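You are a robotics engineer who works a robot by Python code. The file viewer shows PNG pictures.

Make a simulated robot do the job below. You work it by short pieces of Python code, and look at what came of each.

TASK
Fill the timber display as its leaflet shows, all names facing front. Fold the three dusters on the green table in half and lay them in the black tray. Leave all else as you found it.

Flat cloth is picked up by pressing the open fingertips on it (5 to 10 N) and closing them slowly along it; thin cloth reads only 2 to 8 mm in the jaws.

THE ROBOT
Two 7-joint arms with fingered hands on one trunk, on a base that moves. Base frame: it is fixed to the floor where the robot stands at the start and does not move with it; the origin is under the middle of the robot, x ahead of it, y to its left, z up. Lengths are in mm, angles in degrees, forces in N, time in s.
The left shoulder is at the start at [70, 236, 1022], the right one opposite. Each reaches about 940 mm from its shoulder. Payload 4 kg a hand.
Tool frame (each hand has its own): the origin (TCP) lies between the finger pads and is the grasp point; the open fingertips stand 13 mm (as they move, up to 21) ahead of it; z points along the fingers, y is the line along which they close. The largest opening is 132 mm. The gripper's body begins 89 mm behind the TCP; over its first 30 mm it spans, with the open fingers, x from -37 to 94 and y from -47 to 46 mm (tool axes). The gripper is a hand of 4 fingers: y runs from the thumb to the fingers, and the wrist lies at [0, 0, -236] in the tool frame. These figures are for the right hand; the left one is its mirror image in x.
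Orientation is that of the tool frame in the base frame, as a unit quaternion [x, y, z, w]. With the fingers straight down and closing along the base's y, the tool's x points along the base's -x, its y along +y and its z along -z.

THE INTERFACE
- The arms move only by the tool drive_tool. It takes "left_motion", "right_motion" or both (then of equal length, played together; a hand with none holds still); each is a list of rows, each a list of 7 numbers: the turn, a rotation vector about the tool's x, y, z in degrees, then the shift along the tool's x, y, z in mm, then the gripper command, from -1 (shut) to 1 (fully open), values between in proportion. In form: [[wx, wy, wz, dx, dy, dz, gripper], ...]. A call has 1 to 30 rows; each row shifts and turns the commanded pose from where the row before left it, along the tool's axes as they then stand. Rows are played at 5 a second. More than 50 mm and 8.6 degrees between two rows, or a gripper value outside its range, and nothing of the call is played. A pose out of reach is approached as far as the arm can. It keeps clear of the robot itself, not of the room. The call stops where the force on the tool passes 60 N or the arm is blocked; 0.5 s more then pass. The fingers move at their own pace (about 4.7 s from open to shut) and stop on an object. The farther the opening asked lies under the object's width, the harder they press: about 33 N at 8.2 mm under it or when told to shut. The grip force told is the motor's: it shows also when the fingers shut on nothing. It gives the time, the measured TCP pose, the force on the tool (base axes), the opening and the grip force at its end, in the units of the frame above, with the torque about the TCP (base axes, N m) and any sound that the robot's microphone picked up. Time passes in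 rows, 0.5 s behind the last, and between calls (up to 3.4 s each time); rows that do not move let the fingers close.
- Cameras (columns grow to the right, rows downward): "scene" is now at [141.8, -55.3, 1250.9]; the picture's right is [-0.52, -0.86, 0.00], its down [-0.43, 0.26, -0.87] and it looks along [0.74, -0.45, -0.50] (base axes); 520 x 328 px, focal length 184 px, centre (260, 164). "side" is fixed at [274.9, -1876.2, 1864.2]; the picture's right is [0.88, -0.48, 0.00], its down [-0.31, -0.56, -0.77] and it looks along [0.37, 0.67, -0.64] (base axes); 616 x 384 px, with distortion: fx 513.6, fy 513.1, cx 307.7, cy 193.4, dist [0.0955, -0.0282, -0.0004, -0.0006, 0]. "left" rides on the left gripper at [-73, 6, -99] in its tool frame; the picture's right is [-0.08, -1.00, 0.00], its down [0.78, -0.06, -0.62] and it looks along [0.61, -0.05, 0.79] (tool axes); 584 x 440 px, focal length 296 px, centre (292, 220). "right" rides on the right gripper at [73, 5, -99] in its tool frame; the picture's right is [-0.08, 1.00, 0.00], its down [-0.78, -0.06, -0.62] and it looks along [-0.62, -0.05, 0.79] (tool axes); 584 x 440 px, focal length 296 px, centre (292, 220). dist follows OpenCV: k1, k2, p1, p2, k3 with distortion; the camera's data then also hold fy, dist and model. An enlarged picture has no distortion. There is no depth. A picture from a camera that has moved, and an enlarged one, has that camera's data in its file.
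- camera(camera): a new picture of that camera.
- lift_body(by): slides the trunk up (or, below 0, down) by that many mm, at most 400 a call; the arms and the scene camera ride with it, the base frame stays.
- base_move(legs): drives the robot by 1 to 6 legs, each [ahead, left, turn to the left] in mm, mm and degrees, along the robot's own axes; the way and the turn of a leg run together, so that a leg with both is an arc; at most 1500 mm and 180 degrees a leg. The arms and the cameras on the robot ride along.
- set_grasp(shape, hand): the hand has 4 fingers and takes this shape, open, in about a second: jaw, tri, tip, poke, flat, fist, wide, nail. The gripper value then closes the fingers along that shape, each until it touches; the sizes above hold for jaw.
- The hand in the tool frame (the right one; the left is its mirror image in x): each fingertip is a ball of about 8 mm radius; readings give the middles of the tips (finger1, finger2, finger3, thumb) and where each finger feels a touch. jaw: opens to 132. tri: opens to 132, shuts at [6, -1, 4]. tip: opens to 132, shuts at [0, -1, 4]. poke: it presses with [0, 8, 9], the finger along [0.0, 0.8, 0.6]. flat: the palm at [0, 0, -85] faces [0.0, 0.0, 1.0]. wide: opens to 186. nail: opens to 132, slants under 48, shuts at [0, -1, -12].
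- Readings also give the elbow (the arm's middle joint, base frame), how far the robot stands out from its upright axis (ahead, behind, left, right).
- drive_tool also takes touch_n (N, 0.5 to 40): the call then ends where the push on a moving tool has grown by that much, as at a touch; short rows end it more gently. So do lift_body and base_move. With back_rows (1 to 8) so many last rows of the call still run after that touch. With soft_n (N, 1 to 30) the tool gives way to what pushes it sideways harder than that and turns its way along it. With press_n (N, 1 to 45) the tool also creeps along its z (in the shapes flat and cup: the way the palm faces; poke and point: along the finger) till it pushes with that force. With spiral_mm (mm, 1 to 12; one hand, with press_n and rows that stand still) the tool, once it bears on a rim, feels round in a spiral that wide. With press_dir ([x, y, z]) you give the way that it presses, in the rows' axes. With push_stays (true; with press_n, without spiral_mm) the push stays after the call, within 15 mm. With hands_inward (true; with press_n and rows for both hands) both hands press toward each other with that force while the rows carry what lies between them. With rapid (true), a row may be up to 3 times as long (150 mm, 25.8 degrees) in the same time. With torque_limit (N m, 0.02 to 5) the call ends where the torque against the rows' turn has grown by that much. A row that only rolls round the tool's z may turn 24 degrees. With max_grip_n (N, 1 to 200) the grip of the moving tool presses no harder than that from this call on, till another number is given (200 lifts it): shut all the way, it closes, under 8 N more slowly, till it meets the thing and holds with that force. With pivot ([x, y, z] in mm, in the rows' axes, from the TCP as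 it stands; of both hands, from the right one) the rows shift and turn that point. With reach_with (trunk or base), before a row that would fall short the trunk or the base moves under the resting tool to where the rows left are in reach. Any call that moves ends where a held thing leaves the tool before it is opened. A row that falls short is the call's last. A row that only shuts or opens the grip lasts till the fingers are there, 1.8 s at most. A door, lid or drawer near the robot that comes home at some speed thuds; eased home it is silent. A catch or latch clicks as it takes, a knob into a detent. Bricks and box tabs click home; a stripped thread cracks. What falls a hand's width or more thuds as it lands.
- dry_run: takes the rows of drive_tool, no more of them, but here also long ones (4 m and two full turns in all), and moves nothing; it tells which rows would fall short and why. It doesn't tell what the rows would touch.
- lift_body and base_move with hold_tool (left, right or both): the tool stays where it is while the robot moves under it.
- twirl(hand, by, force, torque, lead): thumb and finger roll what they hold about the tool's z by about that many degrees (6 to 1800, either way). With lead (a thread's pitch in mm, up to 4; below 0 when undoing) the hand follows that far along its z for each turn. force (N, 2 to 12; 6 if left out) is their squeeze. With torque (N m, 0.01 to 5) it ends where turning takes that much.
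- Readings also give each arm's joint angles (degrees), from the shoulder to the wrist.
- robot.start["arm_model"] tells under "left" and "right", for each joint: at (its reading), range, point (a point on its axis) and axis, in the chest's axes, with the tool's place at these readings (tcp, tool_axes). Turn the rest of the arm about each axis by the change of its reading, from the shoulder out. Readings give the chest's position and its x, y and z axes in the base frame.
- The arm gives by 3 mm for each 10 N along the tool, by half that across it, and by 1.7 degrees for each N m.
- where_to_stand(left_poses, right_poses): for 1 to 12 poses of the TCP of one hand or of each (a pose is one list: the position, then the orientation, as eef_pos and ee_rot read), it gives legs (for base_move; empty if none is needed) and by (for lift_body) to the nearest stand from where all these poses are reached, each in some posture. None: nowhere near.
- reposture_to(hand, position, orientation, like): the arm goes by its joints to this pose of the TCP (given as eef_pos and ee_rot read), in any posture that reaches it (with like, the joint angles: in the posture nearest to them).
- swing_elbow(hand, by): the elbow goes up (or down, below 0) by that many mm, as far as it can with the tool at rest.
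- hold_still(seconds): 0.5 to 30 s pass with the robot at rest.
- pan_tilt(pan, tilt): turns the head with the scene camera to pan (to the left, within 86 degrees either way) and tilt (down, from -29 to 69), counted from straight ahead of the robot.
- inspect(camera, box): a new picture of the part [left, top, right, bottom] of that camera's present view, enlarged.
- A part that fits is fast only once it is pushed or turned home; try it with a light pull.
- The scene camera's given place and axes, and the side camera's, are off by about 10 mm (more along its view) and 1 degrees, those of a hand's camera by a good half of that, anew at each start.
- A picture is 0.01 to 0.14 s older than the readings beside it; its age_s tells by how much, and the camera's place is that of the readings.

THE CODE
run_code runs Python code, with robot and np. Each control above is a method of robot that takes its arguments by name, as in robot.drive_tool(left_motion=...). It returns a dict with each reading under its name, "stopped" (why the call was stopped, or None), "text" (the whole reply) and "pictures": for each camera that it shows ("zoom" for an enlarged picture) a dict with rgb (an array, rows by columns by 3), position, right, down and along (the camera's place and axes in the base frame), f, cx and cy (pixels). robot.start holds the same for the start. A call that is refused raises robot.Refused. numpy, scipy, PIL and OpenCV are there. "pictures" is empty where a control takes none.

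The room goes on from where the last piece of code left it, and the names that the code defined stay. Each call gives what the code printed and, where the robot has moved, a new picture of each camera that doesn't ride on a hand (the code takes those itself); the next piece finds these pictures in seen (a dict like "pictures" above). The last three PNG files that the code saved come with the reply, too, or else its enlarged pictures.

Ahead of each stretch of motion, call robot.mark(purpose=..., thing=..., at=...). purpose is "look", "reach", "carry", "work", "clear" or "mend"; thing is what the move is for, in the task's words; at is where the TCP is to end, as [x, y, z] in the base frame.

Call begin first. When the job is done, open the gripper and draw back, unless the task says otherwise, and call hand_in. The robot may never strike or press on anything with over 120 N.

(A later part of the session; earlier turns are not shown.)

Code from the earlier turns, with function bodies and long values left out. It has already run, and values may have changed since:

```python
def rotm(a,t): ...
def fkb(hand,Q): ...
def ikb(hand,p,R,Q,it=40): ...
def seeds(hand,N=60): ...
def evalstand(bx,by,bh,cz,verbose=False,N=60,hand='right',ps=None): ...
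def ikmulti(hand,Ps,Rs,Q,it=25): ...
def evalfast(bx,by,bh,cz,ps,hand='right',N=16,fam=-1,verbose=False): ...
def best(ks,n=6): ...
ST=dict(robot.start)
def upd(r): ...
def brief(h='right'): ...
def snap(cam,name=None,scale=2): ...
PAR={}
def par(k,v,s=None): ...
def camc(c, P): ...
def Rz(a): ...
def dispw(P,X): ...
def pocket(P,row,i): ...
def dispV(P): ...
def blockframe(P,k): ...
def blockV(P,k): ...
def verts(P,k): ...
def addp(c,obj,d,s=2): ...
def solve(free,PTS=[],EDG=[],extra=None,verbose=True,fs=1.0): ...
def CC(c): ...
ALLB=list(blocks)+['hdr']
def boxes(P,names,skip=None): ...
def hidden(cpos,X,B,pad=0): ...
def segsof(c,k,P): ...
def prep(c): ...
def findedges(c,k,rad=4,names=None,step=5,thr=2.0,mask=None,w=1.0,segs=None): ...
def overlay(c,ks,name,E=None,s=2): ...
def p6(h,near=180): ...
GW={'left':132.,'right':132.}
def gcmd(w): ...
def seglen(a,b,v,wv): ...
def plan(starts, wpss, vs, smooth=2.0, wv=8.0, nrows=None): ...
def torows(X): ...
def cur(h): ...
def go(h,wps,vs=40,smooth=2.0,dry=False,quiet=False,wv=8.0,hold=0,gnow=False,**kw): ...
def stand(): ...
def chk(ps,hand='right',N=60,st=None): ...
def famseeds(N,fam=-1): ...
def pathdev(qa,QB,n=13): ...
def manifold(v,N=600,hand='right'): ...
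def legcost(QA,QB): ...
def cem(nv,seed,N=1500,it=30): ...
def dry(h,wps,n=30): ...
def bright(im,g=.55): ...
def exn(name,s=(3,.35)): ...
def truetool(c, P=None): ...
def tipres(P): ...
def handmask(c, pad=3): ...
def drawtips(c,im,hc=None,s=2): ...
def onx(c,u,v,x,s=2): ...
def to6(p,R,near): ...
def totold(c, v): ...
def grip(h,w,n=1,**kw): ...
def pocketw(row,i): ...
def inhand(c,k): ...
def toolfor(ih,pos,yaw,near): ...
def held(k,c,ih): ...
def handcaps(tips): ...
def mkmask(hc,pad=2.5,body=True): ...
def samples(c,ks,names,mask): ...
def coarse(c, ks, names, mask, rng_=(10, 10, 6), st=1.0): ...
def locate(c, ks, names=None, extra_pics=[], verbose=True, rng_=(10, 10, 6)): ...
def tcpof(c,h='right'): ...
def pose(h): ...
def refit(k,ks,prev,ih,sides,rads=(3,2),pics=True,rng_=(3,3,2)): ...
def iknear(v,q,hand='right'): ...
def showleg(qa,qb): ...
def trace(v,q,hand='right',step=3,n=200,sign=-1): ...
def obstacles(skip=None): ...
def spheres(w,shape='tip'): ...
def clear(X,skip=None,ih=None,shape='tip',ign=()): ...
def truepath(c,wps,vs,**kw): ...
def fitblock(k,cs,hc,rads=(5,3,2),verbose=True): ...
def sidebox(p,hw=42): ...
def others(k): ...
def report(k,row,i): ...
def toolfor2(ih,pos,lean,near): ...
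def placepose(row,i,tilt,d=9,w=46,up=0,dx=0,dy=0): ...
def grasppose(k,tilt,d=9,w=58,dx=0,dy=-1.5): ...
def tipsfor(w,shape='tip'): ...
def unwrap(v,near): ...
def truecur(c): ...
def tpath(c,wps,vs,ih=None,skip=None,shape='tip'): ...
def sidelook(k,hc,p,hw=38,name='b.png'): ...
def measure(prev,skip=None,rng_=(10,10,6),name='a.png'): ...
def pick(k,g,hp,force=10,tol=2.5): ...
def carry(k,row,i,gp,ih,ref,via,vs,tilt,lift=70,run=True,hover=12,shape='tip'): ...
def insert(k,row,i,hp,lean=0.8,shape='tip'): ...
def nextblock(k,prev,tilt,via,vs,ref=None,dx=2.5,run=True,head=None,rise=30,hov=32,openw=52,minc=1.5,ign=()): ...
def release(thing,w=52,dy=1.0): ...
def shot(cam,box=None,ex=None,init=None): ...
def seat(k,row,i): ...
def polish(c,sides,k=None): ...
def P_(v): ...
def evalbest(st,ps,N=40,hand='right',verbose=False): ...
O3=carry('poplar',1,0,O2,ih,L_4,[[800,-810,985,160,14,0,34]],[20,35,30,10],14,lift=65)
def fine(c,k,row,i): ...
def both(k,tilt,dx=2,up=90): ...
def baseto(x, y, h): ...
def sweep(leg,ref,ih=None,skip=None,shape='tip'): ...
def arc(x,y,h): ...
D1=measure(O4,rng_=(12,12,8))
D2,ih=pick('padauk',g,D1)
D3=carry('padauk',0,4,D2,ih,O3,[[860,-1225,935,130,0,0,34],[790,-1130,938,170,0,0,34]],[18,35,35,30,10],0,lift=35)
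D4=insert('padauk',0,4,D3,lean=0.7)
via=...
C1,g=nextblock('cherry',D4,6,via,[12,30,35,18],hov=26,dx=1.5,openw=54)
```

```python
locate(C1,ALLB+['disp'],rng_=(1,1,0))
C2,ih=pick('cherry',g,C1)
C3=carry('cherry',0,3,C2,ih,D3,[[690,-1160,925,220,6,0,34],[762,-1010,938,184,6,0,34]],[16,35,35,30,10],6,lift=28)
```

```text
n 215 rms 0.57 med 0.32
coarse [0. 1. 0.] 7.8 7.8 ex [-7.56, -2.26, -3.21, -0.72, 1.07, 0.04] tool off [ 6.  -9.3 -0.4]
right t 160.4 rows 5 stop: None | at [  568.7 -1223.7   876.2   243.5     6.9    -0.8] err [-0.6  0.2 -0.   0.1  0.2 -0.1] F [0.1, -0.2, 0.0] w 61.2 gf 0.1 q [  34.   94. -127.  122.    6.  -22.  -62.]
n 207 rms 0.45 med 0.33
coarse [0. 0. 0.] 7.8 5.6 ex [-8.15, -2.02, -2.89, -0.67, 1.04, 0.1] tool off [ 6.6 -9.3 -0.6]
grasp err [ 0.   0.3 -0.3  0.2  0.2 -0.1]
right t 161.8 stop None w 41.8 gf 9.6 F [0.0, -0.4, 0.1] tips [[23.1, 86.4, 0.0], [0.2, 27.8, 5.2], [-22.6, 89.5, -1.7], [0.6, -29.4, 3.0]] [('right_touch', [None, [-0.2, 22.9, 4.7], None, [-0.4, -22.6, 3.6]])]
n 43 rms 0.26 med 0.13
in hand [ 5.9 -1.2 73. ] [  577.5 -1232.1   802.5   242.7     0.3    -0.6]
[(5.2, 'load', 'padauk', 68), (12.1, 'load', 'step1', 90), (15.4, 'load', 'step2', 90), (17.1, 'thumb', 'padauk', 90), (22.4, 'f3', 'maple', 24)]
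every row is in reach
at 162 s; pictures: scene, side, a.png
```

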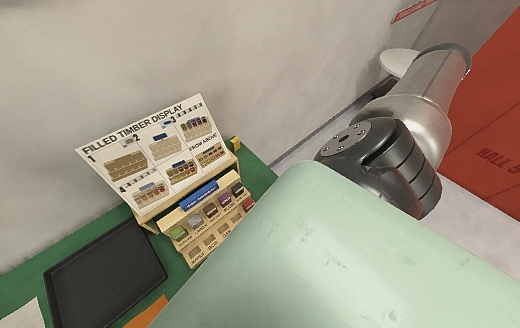

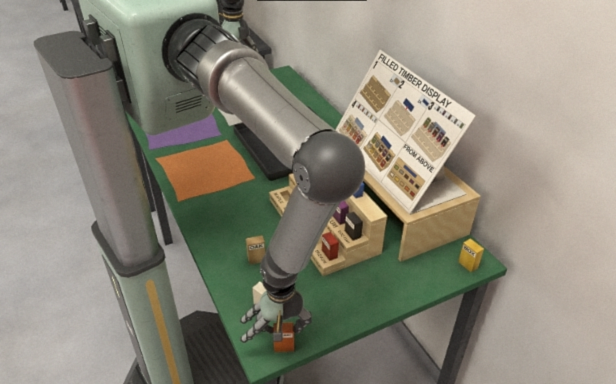

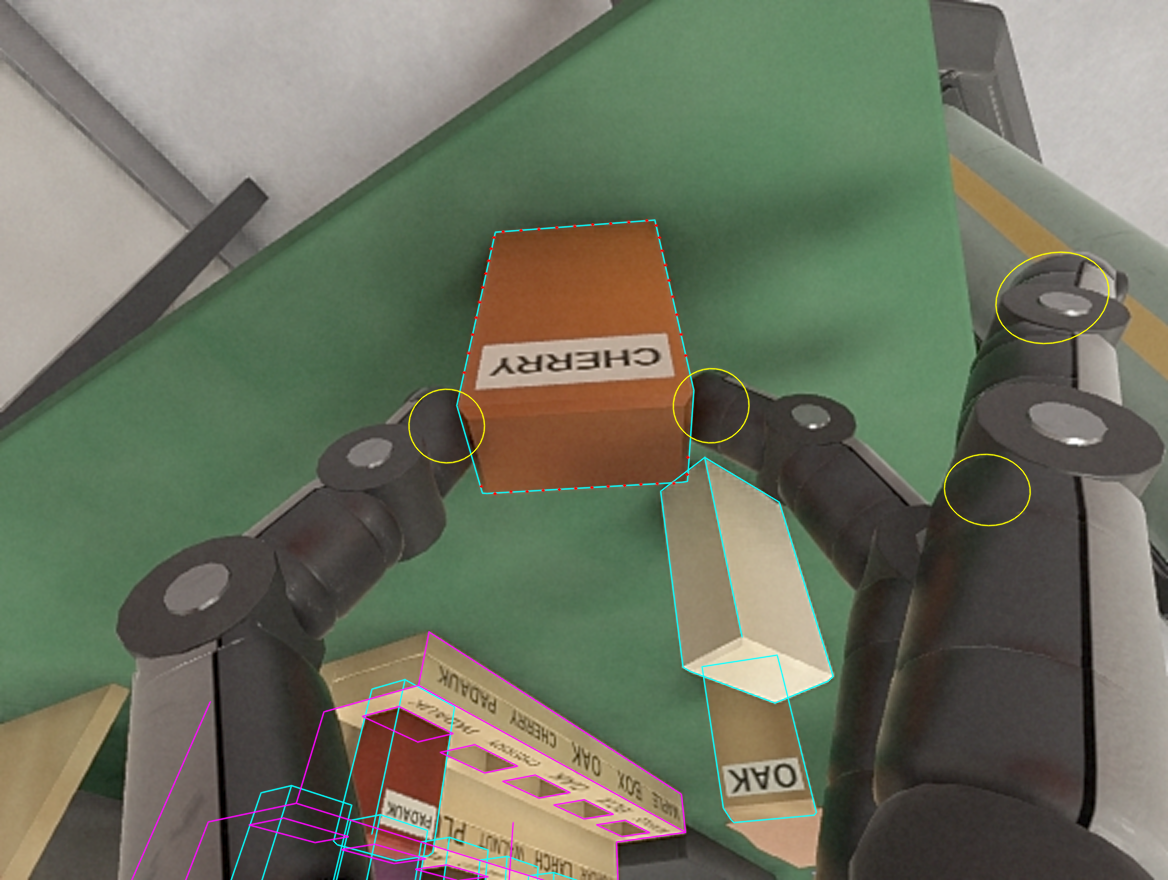

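```python
C3=carry('cherry',0,3,C2,ih,D3,[[685,-1160,925,220,6,0,34],[752,-985,938,184,6,0,34]],[16,35,35,25,10],6,lift=28)
```

```text
[(12.1, 'load', 'step1', 90), (15.4, 'load', 'step2', 90), (17.1, 'thumb', 'padauk', 90), (19.8, 'load', 'padauk', 69), (22.5, 'f3', 'maple', 23)]
every row is in reach
right t 165.6 rows 17 stop: None | at [ 805.  -971.6  916.3  179.9    5.3    0.7] err [ 1.   0.5 -0.7 -0.  -0.   0.3] F [0.1, -0.1, -0.5] w 41.8 gf 10.1 q [  62.   46. -105.  121.  -68.  -40.   79.]
   right_touch [None, [0.3, 22.9, 5.0], None, [1.0, -23.9, 3.4]]
[[23.5, 84.2, 2.0], [0.2, 27.8, 5.2], [-22.5, 86.7, 0.0], [0.6, -29.4, 3.0]]
n 267 rms 0.77 med 0.27
coarse [ 0. -2.  0.] 7.3 3.0 ex [0.15, 5.53, 5.13, 0.51, 0.54, -1.44] tool off [ 8.2 -1.6  0.8]
n 76 rms 0.27 med 0.16
cherry off [ 0.7  1.2 10.8] yaw 0.1 tilt [-0.7  0.5]
at 166 s; pictures: scene, side, a.png, b.png
```

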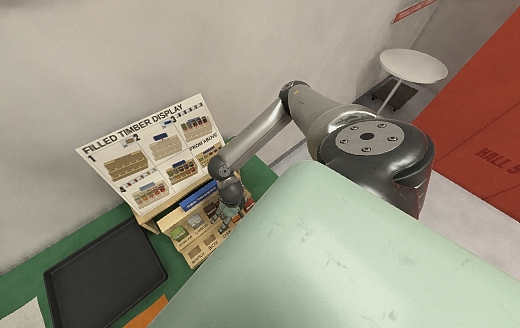

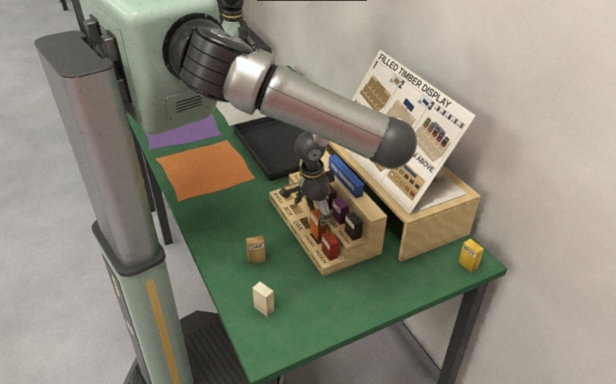

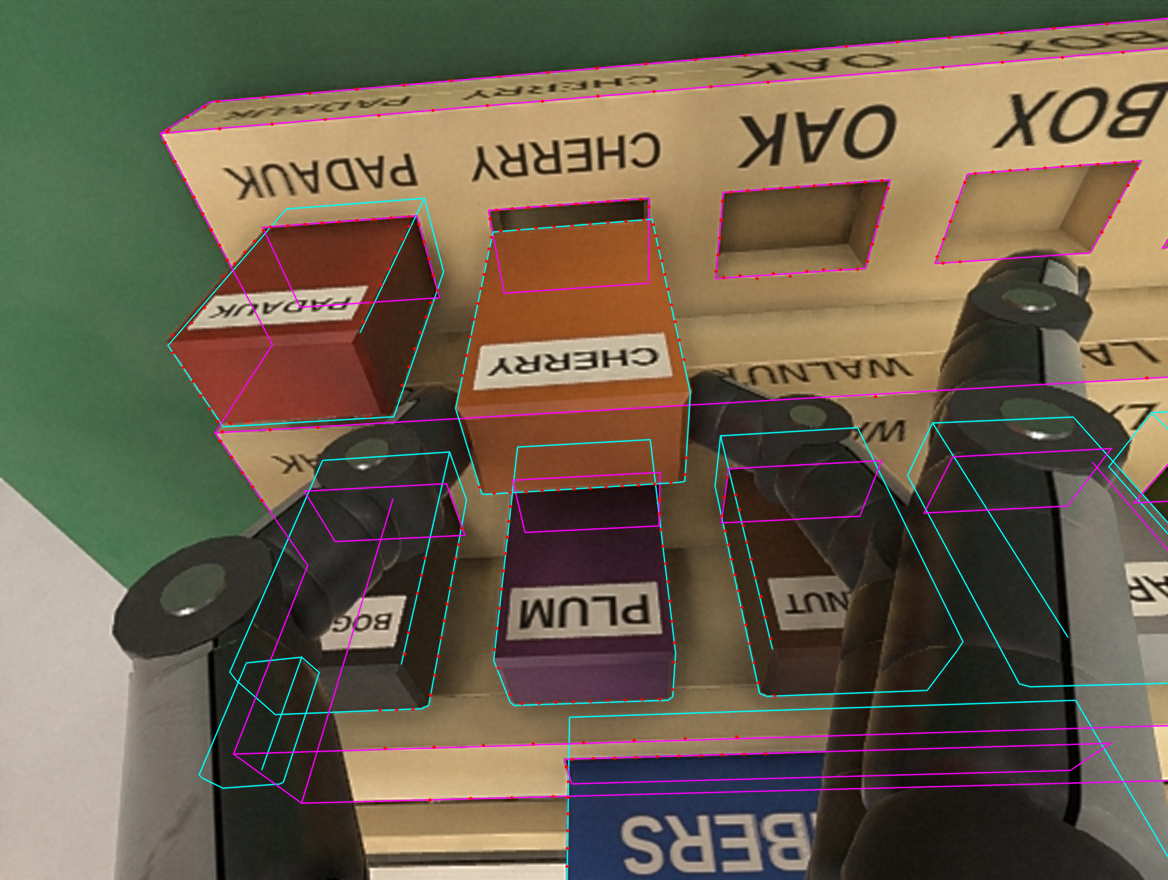

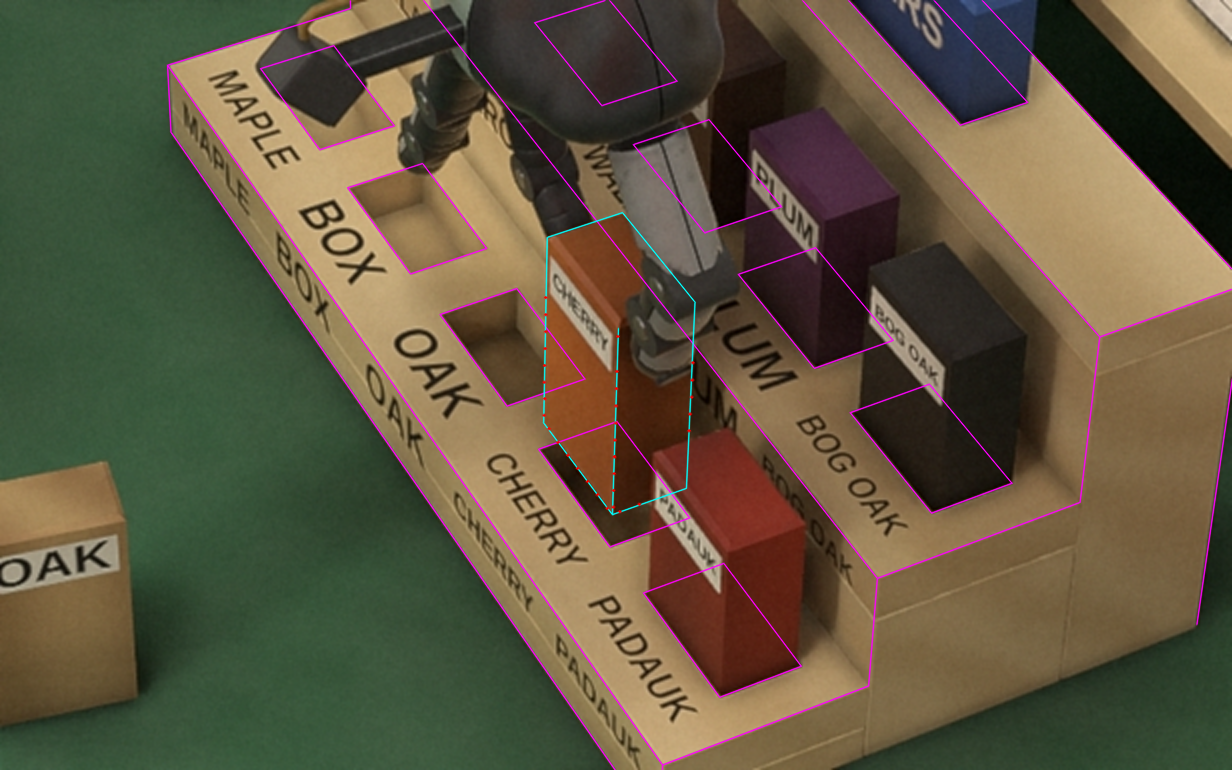

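```python
fine(C3,'cherry',0,3)
C4=insert('cherry',0,3,C3,lean=0)
if PAR['cherry'][2]-pocketw(0,3)[2]<-14.5:
    seat('cherry',0,3)
    via=[[745,-960,925,205,4,0,60],[655,-945,908,250,3,0,62]]
    _,g=nextblock('oak',C4,3,via,[12,30,35,18],run=False,hov=24,dx=1.5)
```

```text
n 364 rms 0.53 med 0.20
bog off [  0.9  -0.9 -16.3] yaw 0.9 tilt [-0. -0.]
plum off [ -0.5  -0.8 -16.3] yaw 0.3 tilt [ 0.  -0.1]
walnut off [  0.   -0.4 -16.1] yaw 0.4 tilt [ 0. -0.]
larch off [ -0.2  -0.7 -16.2] yaw -1.1 tilt [-0. -0.]
poplar off [  0.   0. -16.] yaw 0.0 tilt [0. 0.]
padauk off [ -0.3  -0.6 -16.3] yaw -0.4 tilt [-0. -0.]
n 71 rms 0.32 med 0.19
cherry off [ 0.7  1.2 10.8] yaw 0.1 tilt [-0.6  0.6]
right t 166.6 rows 4 stop: None | at [ 803.6 -974.1  909.8  179.3    5.8   -0. ] err [-0.  -0.5  0.8 -0.4  0.  -0. ] F [-0.2, -0.4, -0.6] w 41.8 gf 10.2 q [  61.   47. -105.  121.  -66.  -41.   77.]
   right_touch [None, [-0.2, 23.2, 4.9], None, [-0.4, -22.6, 3.0]]
n 270 rms 0.48 med 0.17
coarse [0. 0. 0.] 7.4 4.2 ex [-0.21, 5.27, 5.4, 0.6, 0.55, -1.41] tool off [ 8.3 -2.1  0.6]
n 63 rms 0.33 med 0.24
cherry off [ 0.3 -1.   3.9] yaw -0.4 tilt [-0.1 -0.1]
[(5.1, 'thumb', 'padauk', 0), (5.4, 'f3', 'step2', 0), (23.0, 'f2', 'step2', 0), (23.3, 'thumb', 'step2', 0)]
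right t 168.9 rows 8 stop: stopped in row 8 (right hand): the force on the tool changed by as much as was asked; the commanded pose now lies on the row's line, as far along as the tool got | at [ 803.5 -973.3  889.3  179.8    5.7   -0.1] err [-0.1 -0.1  1.4  0.1  0.1  0. ] F [-0.3, -0.1, -0.1] w 41.8 gf 10.1 q [  58.   46. -105.  118.  -62.  -42.   72.]
   right_touch [None, [-0.4, 22.9, 4.3], None, [0.1, -22.5, 2.9]]
down 16.6 below the rim
n 264 rms 0.53 med 0.20
coarse [0. 0. 0.] 7.2 4.0 ex [-0.37, 5.49, 5.68, 0.59, 0.62, -1.35] tool off [ 8.6 -2.4  0.5]
n 40 rms 0.39 med 0.16
cherry off [  0.5  -0.3 -16.5] yaw 0.0 tilt [-0.1 -0.1]
[(1.6, 'f2', 'cherry', 10), (2.2, 'thumb', 'padauk', 0), (2.9, 'thumb', 'cherry', 8), (5.2, 'f3', 'step2', 0), (7.2, 'f2', 'oak', 103), (7.2, 'thumb', 'oak', 104), (22.8, 'f2', 'step2', 0)]
every row is in reach
at 169 s; pictures: scene, side, a.png, b.png
```

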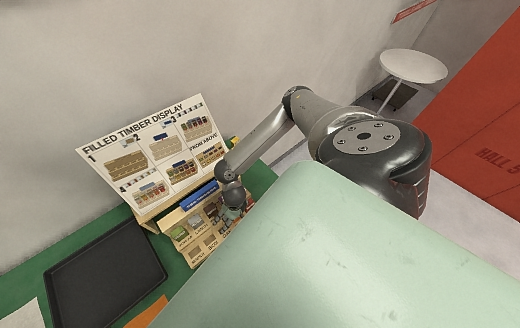

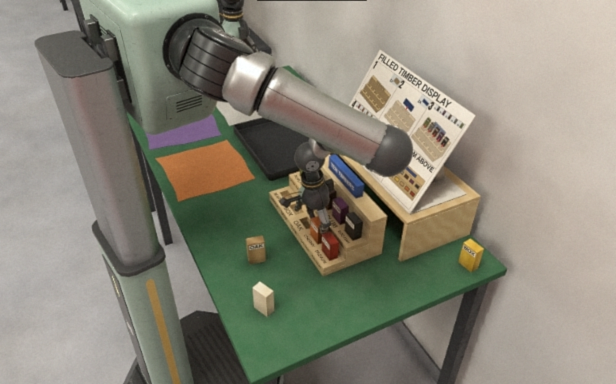

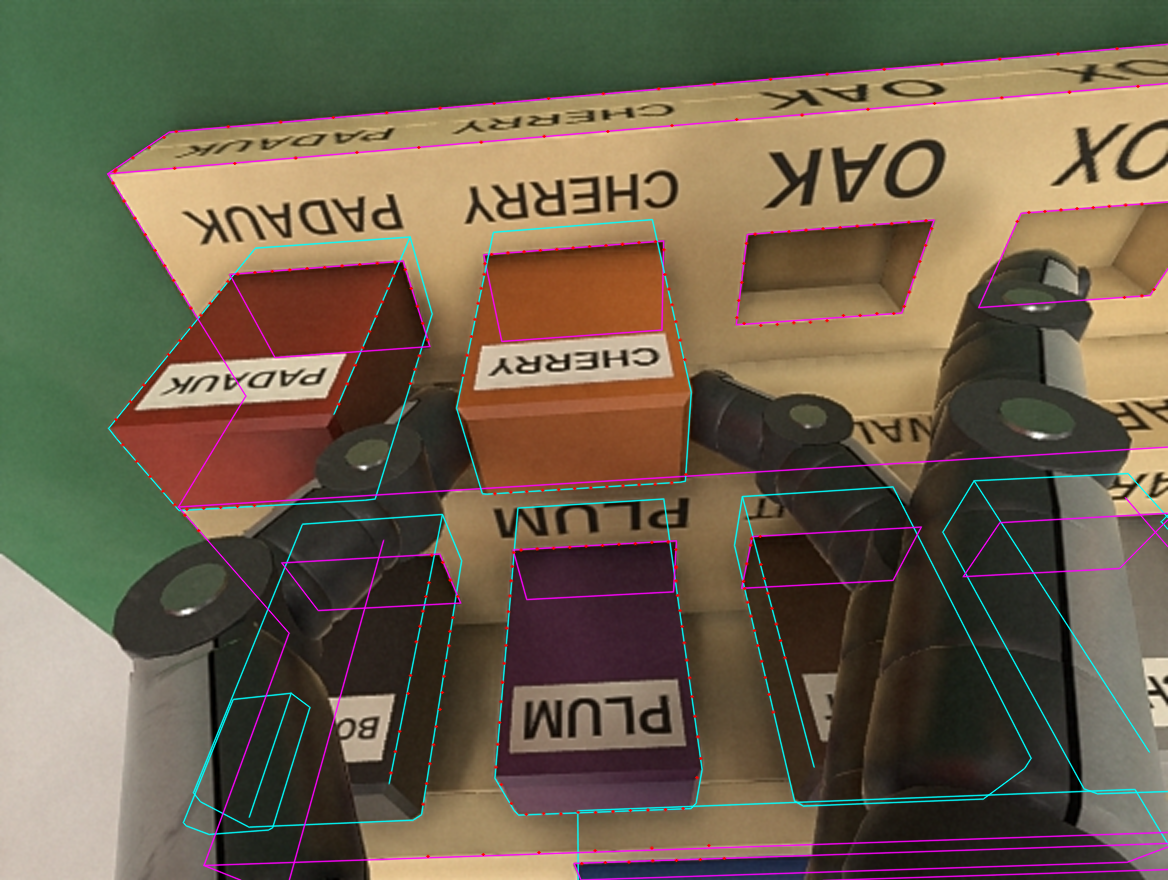

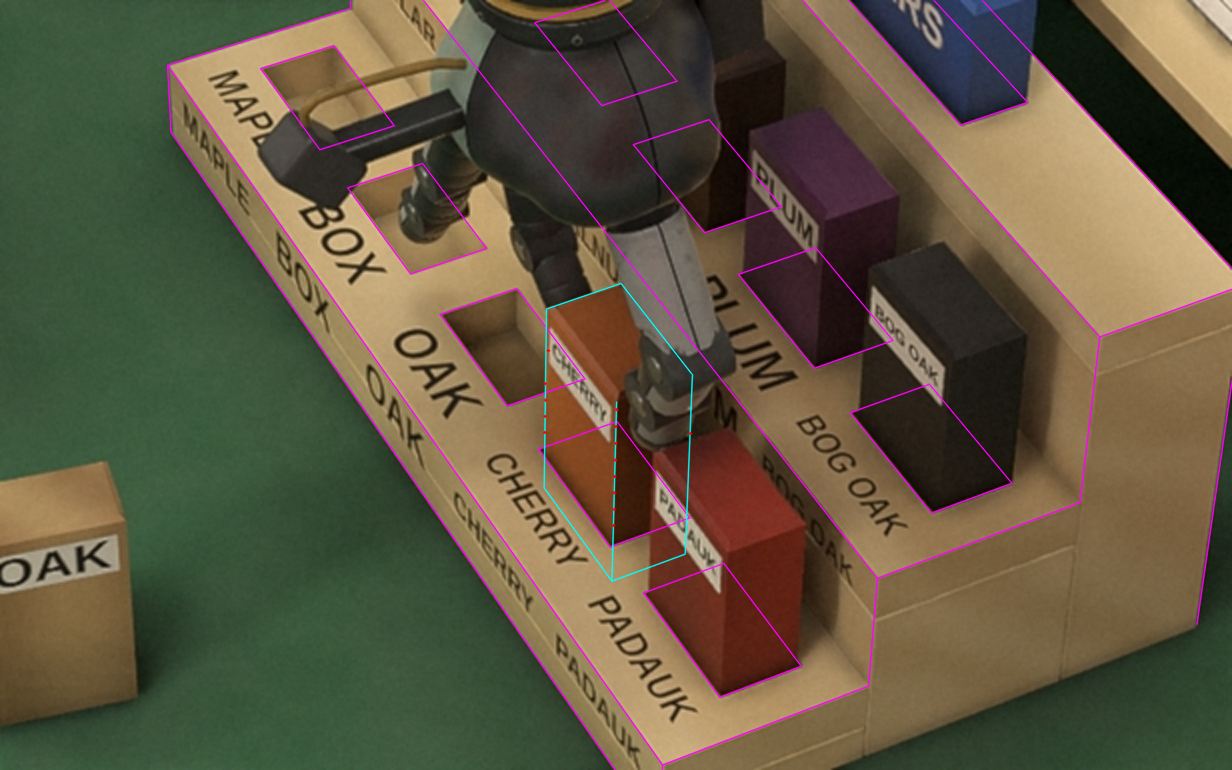

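```python
release('CHERRY block',52,1.2)
K1,g=nextblock('oak',C4,3,via,[12,30,35,18],hov=24,dx=1.5)
```

```text
open 51.6 [-0.3, -0.2, -0.3] [[22.6, 96.8, -7.0], [-0.4, 33.9, 4.5], [-22.9, 98.8, -8.7], [-0.1, -35.0, 2.3]] None
[(1.2, 'thumb', 'cherry', 0), (3.2, 'f2', 'cherry', 10), (3.5, 'thumb', 'padauk', 0), (4.8, 'f3', 'step2', 0), (7.2, 'f2', 'oak', 103), (7.2, 'thumb', 'oak', 104), (22.6, 'f2', 'step2', 0)]
every row is in reach
right t 174.6 rows 15 stop: None | at [ 624.4 -944.5  899.3  259.     2.6   -0.4] err [-0.4 -1.  -0.1 -0.   0.1  0.1] F [-0.1, -0.5, -0.2] w 61.2 gf 0.1 q [  53.   35. -120.  132.  -66.  -56.   19.]
n 137 rms 0.49 med 0.37
coarse [ 1. -2.  4.] 7.7 3.2 ex [-4.12, 0.06, 2.43, -0.11, 1.29, -0.73] tool off [ 7.  -0.5 -2. ]
err [-2.   0.8 -2.6 -0.  -0.6  0.1]
at 175 s; pictures: scene, side, a.png
```

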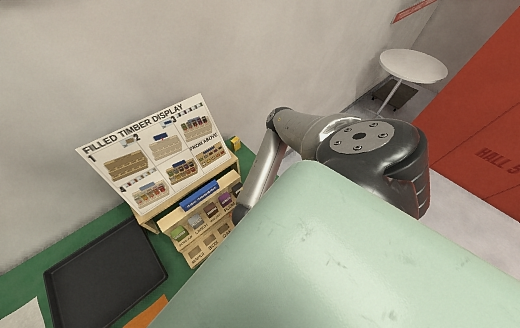

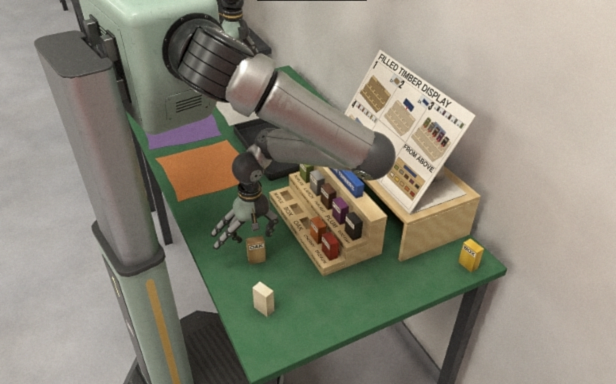

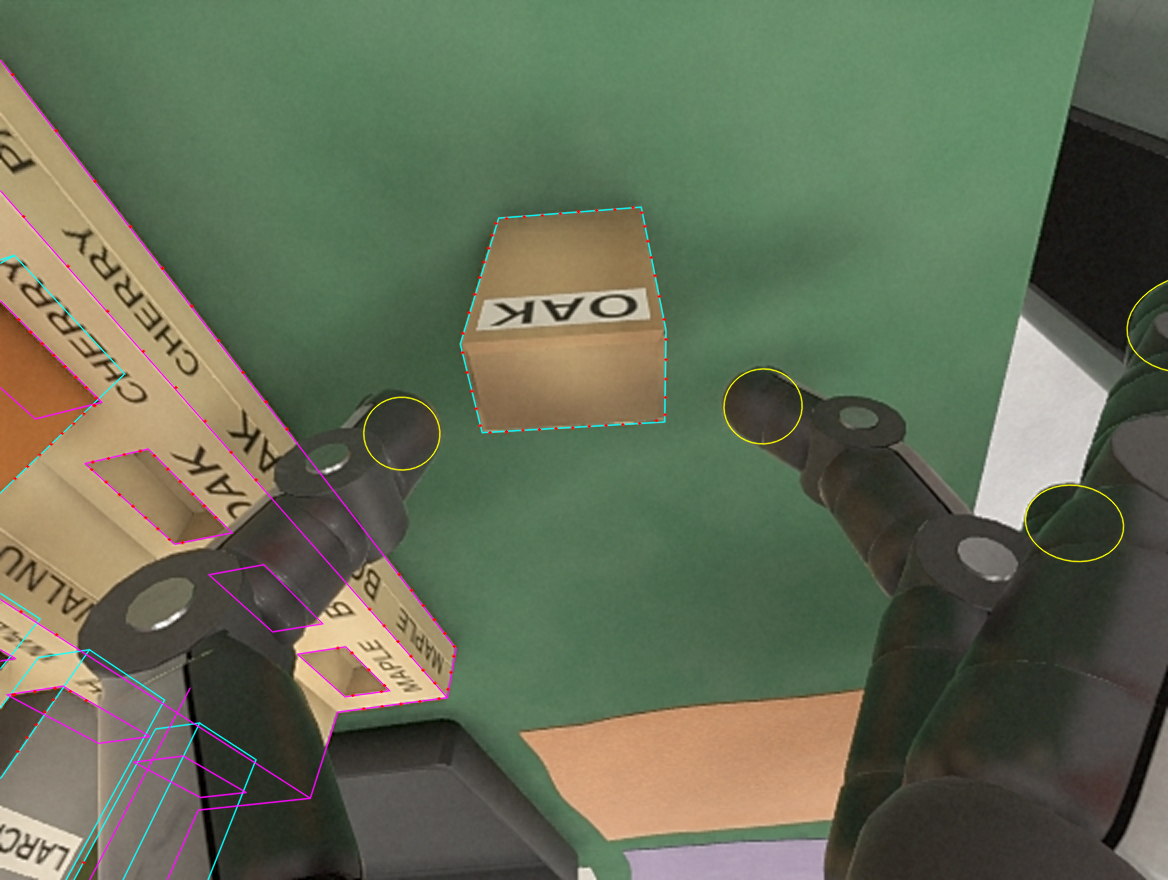

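```python
K2,ih=pick('oak',g,K1)
K3=carry('oak',0,2,K2,ih,C3,[[745,-908,930,190,3,0,34]],[14,32,25,10],3,lift=22)
```

```text
right t 175.8 rows 4 stop: None | at [ 626.9 -945.8  878.3  258.9    3.2   -0.7] err [ 0.6 -0.5  0.4 -0.1  0.1 -0.2] F [-0.1, -0.4, -0.4] w 61.2 gf 0.0 q [  52.   38. -121.  129.  -55.  -56.    7.]
n 129 rms 0.57 med 0.31
coarse [-1.  1.  0.] 7.9 4.3 ex [-4.87, -0.09, 1.99, -0.23, 1.33, -0.68] tool off [ 7.7 -1.3 -2. ]
grasp err [ 1.2 -1.3  0.5 -0.1 -0.1 -0.2]
right t 177.3 stop None w 41.5 gf 10.1 F [-0.5, -0.3, -0.3] tips [[22.9, 86.5, -1.6], [0.4, 27.5, 5.8], [-22.6, 89.6, -1.7], [0.3, -29.5, 3.5]] [('right_touch', [None, [0.5, 23.8, 4.7], None, [-0.1, -22.9, 3.3]])]
n 42 rms 0.21 med 0.16
in hand [ 1.7 -0.6 73.5] [ 635.5 -945.1  802.4  257.5   -0.1    0. ]
[(12.3, 'load', 'step1', 90), (15.4, 'load', 'step2', 90), (16.9, 'thumb', 'cherry', 90), (23.4, 'load', 'cherry', 73)]
every row is in reach
right t 181.1 rows 17 stop: None | at [ 805.  -902.4  917.   180.2    2.5    0.7] err [-0.7  1.7 -0.1  0.3  0.1  0.1] F [0.0, -0.4, -0.6] w 41.5 gf 10.0 q [  69.   31. -111.  116.  -69.  -32.   90.]
   right_touch [None, [0.7, 23.0, 4.8], None, [0.5, -22.8, 3.1]]
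[[23.4, 78.5, 4.3], [0.4, 27.5, 5.8], [-23.1, 77.4, 3.5], [0.3, -29.5, 3.5]]
n 352 rms 0.54 med 0.23
coarse [ 0. -2.  0.] 7.6 3.2 ex [1.66, 5.63, 4.76, 0.46, 0.34, -1.59] tool off [8.2 0.4 0.7]
n 70 rms 0.53 med 0.20
oak off [-1.2  3.2 11.1] yaw 0.6 tilt [-0.1  1.1]
at 181 s; pictures: scene, side, a.png, b.png
```

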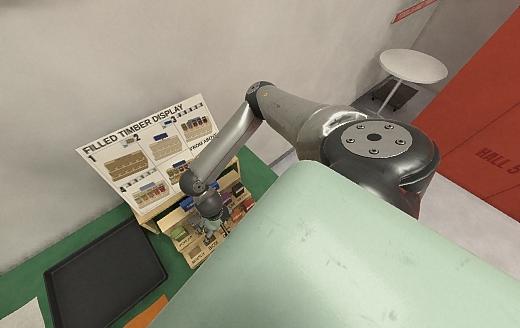

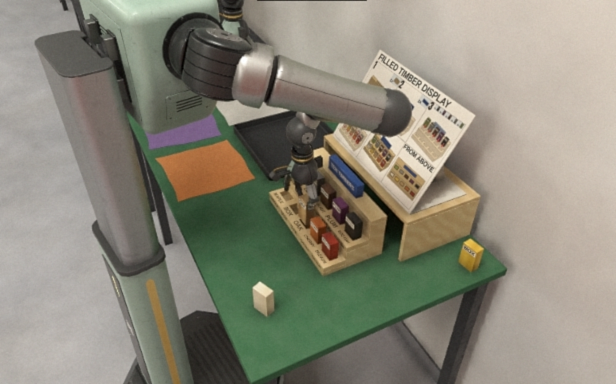

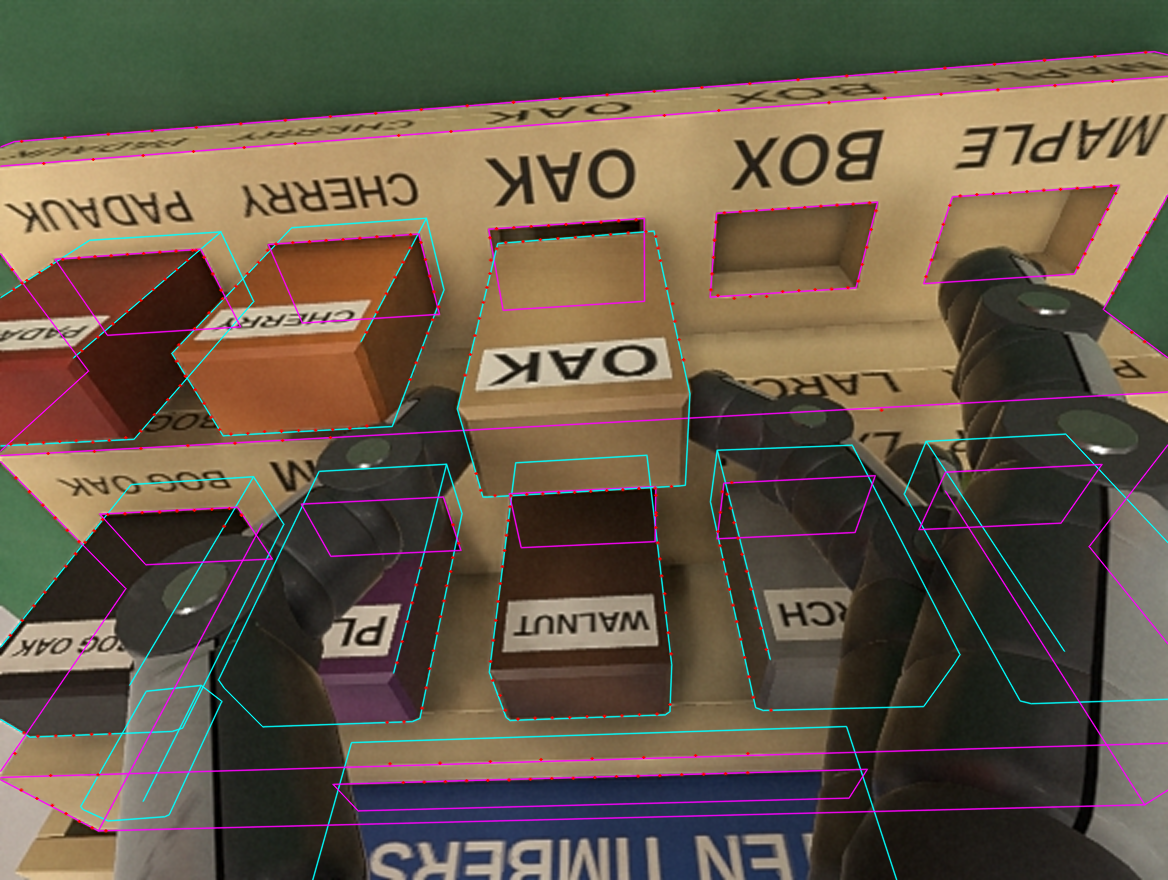

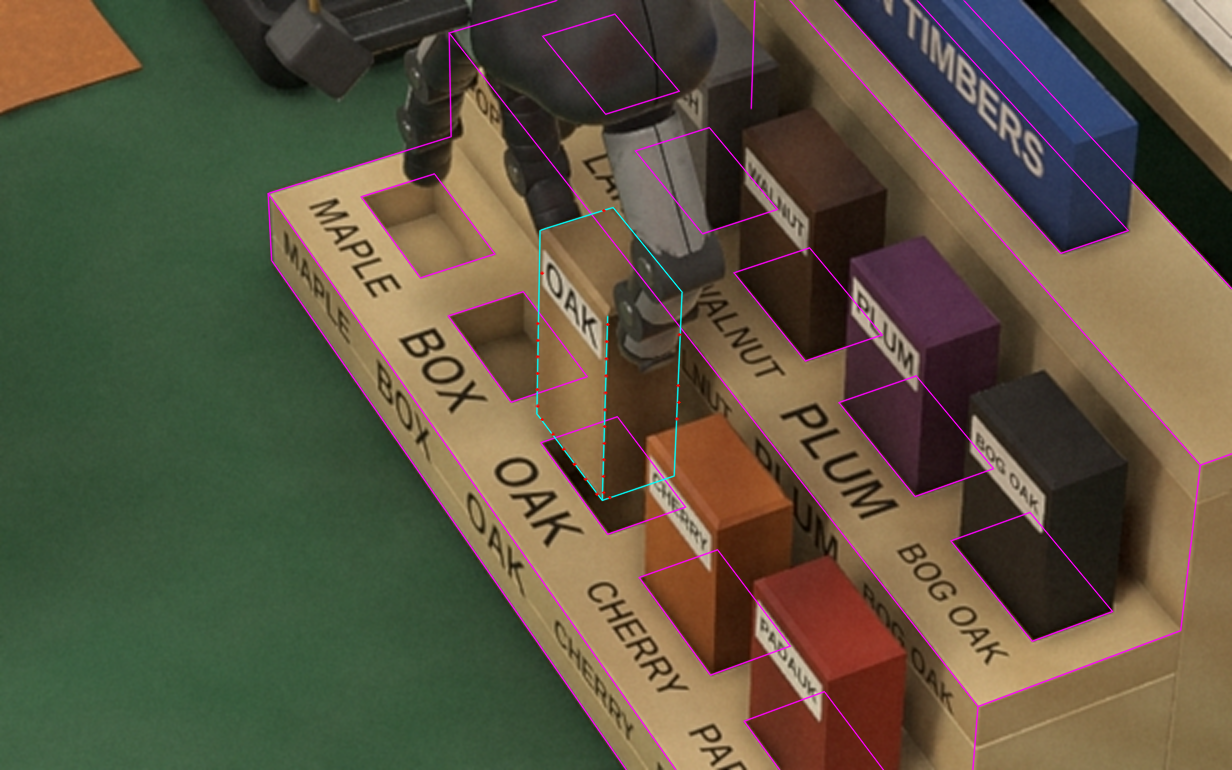

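```python
fine(K3,'oak',0,2)
K4=insert('oak',0,2,K3,lean=0)
if PAR['oak'][2]-pocketw(0,2)[2]<-14.5:
    seat('oak',0,2)
    for tl in (4,8):
        g=grasppose('box',tl,w=62,dx=0,dy=0);print(tl,clear([g],'box',shape='jaw'),clear([placepose(0,1,tl,w=w) for w in (20,46,52)],'box',shape='jaw')[:4]);chk({'box':g[:6]})
```

```text
n 507 rms 0.52 med 0.21
bog off [  0.8  -1.  -16.3] yaw 1.0 tilt [ 0. -0.]
plum off [ -0.6  -0.9 -16.3] yaw -0.0 tilt [-0.  -0.1]
walnut off [ -0.1  -0.5 -16.3] yaw 0.6 tilt [ 0. -0.]
larch off [  0.1  -0.8 -16.1] yaw -0.3 tilt [ 0. -0.]
poplar off [  0.   0. -16.] yaw 0.0 tilt [0. 0.]
padauk off [ -0.4  -0.7 -16.2] yaw -0.3 tilt [ 0.  -0.1]
cherry off [  0.2  -0.3 -16.3] yaw -0.2 tilt [ 0.  -0.1]
n 65 rms 0.56 med 0.19
oak off [-1.3  3.1 11.2] yaw 0.6 tilt [-0.  1.]
right t 182.4 rows 4 stop: None | at [ 804.9 -905.9  909.7  179.7    3.1    0.6] err [-0.1 -0.3  0.5  0.1 -0.3 -0. ] F [-0.5, -0.3, -0.8] w 41.5 gf 9.7 q [  68.   31. -111.  115.  -68.  -34.   89.]
   right_touch [None, [1.3, 22.6, 5.3], None, [-0.2, -23.1, 3.2]]
n 339 rms 0.46 med 0.17
coarse [0. 0. 0.] 7.6 4.5 ex [1.5, 5.52, 4.88, 0.51, 0.32, -1.59] tool off [8.2 0.2 0.7]
n 69 rms 0.47 med 0.22
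oak off [-0.2 -0.4  3.7] yaw 0.1 tilt [0.  0.4]
[(4.8, 'f3', 'step2', 0), (5.1, 'thumb', 'cherry', 0), (24.0, 'f2', 'step2', 0), (24.6, 'thumb', 'step2', 0)]
right t 184.8 rows 8 stop: stopped in row 8 (right hand): the force on the tool changed by as much as was asked; the commanded pose now lies on the row's line, as far along as the tool got | at [ 805.1 -905.5  889.4  179.7    3.8    0.6] err [ 0.4  0.   1.3  0.1  0.2 -0. ] F [0.0, 0.0, 0.4] w 41.5 gf 10.2 q [  67.   30. -113.  113.  -64.  -36.   87.]
   right_touch [None, [-0.7, 22.9, 5.6], None, [0.3, -23.1, 3.2]]
down 16.7 below the rim
n 299 rms 0.50 med 0.21
coarse [0. 0. 0.] 7.5 4.2 ex [1.14, 5.63, 5.23, 0.52, 0.34, -1.58] tool off [ 8.5 -0.3  0.6]
n 38 rms 0.45 med 0.22
oak off [  1.   -0.2 -16.5] yaw 0.3 tilt [ 0.2 -0.3]
4 [] [(2.1, 'f3', 'step2', 0), (2.2, 'thumb', 'oak', 2), (21.0, 'f2', 'step2', 0), (21.5, 'thumb', 'step2', 0)]
box [  65.3   23.6 -143.4   11.8  -31.9   45.5   30.2] 4 [  849.5 -1128.6  1293. ]
8 [] [(2.2, 'thumb', 'oak', 2), (3.6, 'f3', 'step2', 2), (21.0, 'f2', 'step2', 2), (21.6, 'thumb', 'step2', 2)]
box [  68.    31.3 -122.1   24.2  -41.9   26.3   14.5] 22 [  850.3 -1164.5  1320.2]
at 185 s; pictures: scene, side, a.png, b.png
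```

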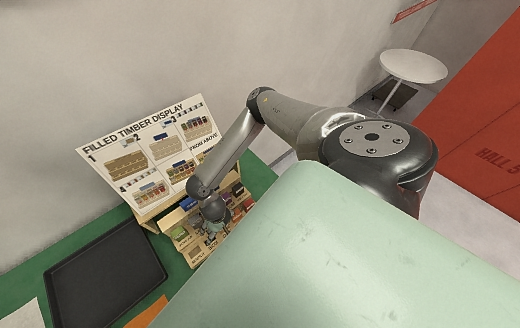

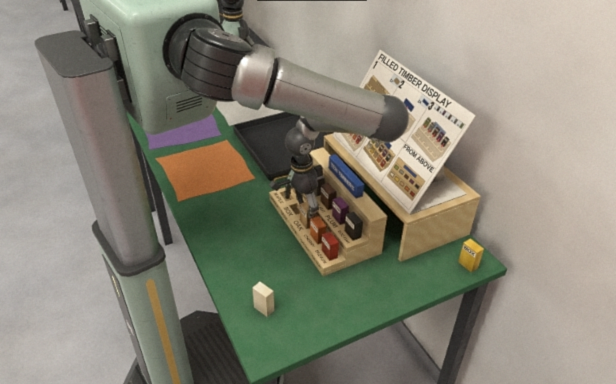

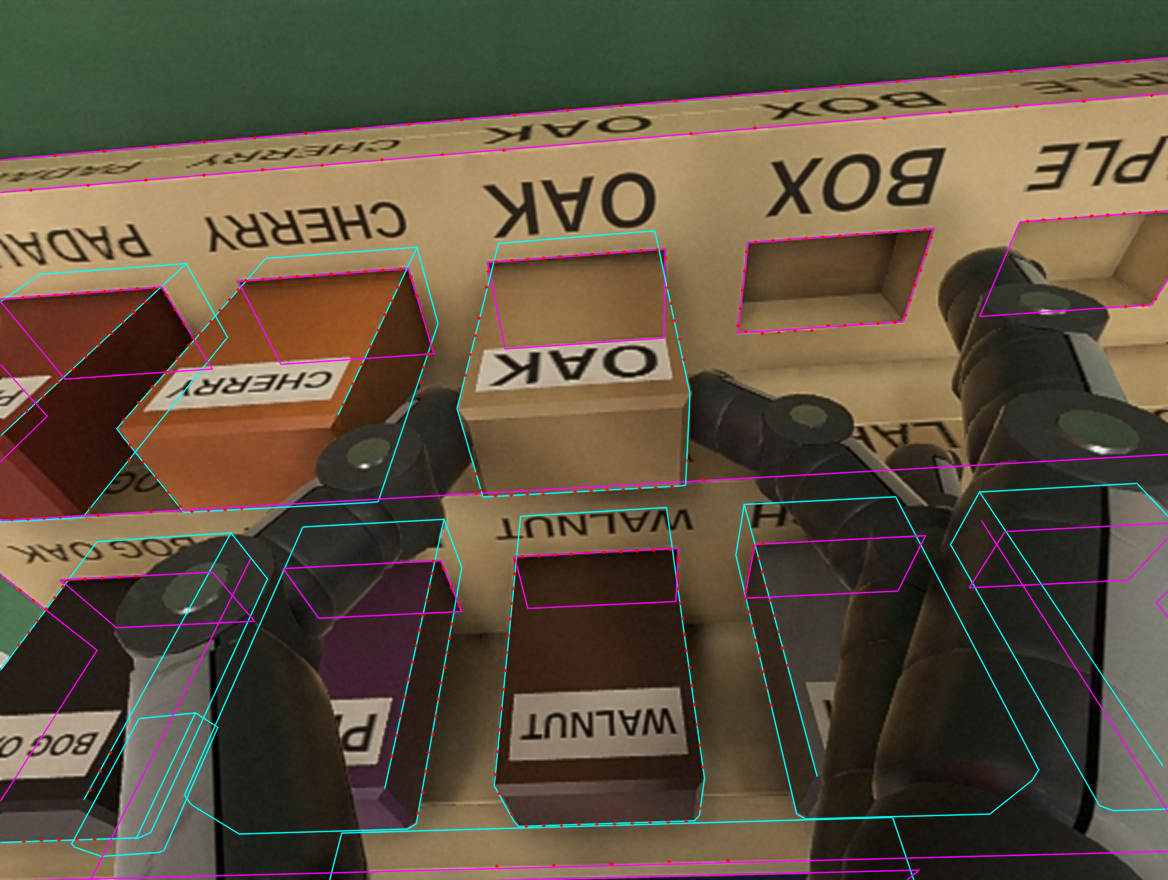

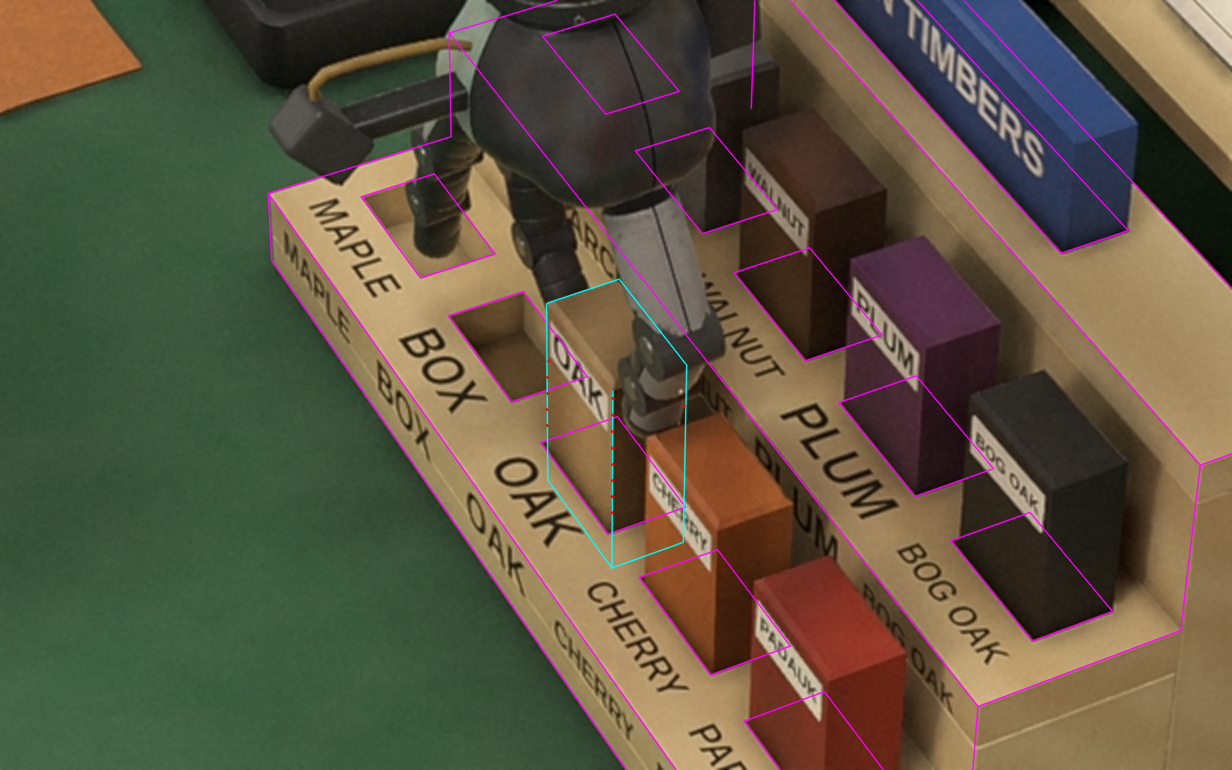

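```python
release('OAK block',52,1.0)
c=truecur(K4);g=grasppose('box',8,w=62,dx=0,dy=-.5)
w0=[c+[-4,0,28,0,0,0,0],c+[-22,-20,52,0,0,0,0]];print(tpath(K4,w0,[12,20])[:4])
go('right',[totold(K4,w) for w in w0],[12,20],smooth=1.5)
robot.mark(purpose='reach',thing='BOX block',at=[round(x) for x in g[:3]])
r=upd(robot.set_grasp(shape='jaw',hand='right'));GW['right']=132
wps=[[795,-1130,960,180,6,0,90],[940,-1250,945,184,8,0,62],[1100,-1244,920,185.5,8,0,62],g+[0,0,28,0,0,0,0]]
print(tpath(K4,wps+[g],[40,40,40,18,10],shape='jaw')[:6]);r=dry('right',[totold(D1,w) for w in wps+[g]])
```

```text
open 51.9 [-0.3, -0.2, 0.0] [[23.3, 100.2, -10.3], [0.1, 33.8, 5.2], [-24.0, 96.3, -7.2], [0.2, -35.7, 3.0]] None
[(2.0, 'f2', 'oak', 23), (2.2, 'thumb', 'cherry', 0), (2.4, 'thumb', 'oak', 22), (3.7, 'f3', 'step2', 0)]
right t 188.2 rows 6 stop: None | at [ 782.7 -924.8  941.1  179.3    3.8    0.7] err [ 0.1  0.   0.4 -0.4  0.1  0. ] F [-0.2, -0.2, -0.2] w 51.9 gf 0.1 q [  70.   34. -112.  125.  -72.  -35.   97.]
[(6.7, 'thumb', 'box', 82), (7.7, 'f2', 'box', 82), (10.4, 'f1', 'box', 80), (10.5, 'f3', 'box', 83)]
every row is in reach
at 189 s; pictures: scene, side
```

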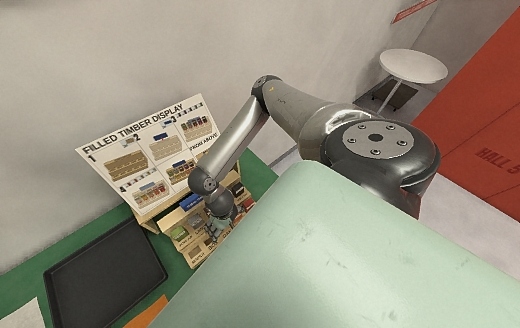

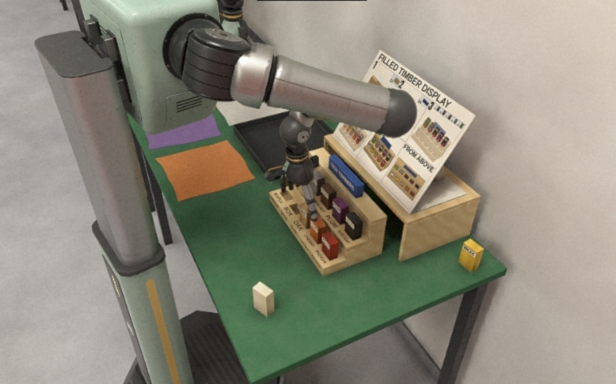

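```python
go('right',[totold(D1,w) for w in wps],[40,40,40,18],gnow=True,wv=8.4)
X1=measure(D1,rng_=(12,12,8));print('err',to6(*truetool(X1),g[3])-wps[-1][:6],ST['right_fingertips']);sidelook('box',X1,[1144,-1240,880]);
```

```text
right t 194.1 rows 19 stop: None | at [ 1137.4 -1231.    900.7   187.      6.9    -0.3] err [ 0.8  1.1  0.7  0.2  0.2 -0. ] F [-0.4, -0.4, -0.3] w 62.6 gf 0.0 q [  72.   38. -112.   36.  -50.   16.    8.]
n 46 rms 0.20 med 0.13
coarse [ 0. -1.  2.] 8.0 2.1 ex [-5.81, 6.57, 2.01, 0.45, 0.62, -0.9] tool off [ 7.1 -6.9  3.8]
err [ 0.8  1.8  0.6  0.4 -0.7 -0.5] [[23.6, 39.7, 5.2], [0.0, 39.2, 4.4], [-22.9, 39.2, 5.3], [-0.3, -41.0, 4.3]]
at 194 s; pictures: scene, side, a.png, b.png
```

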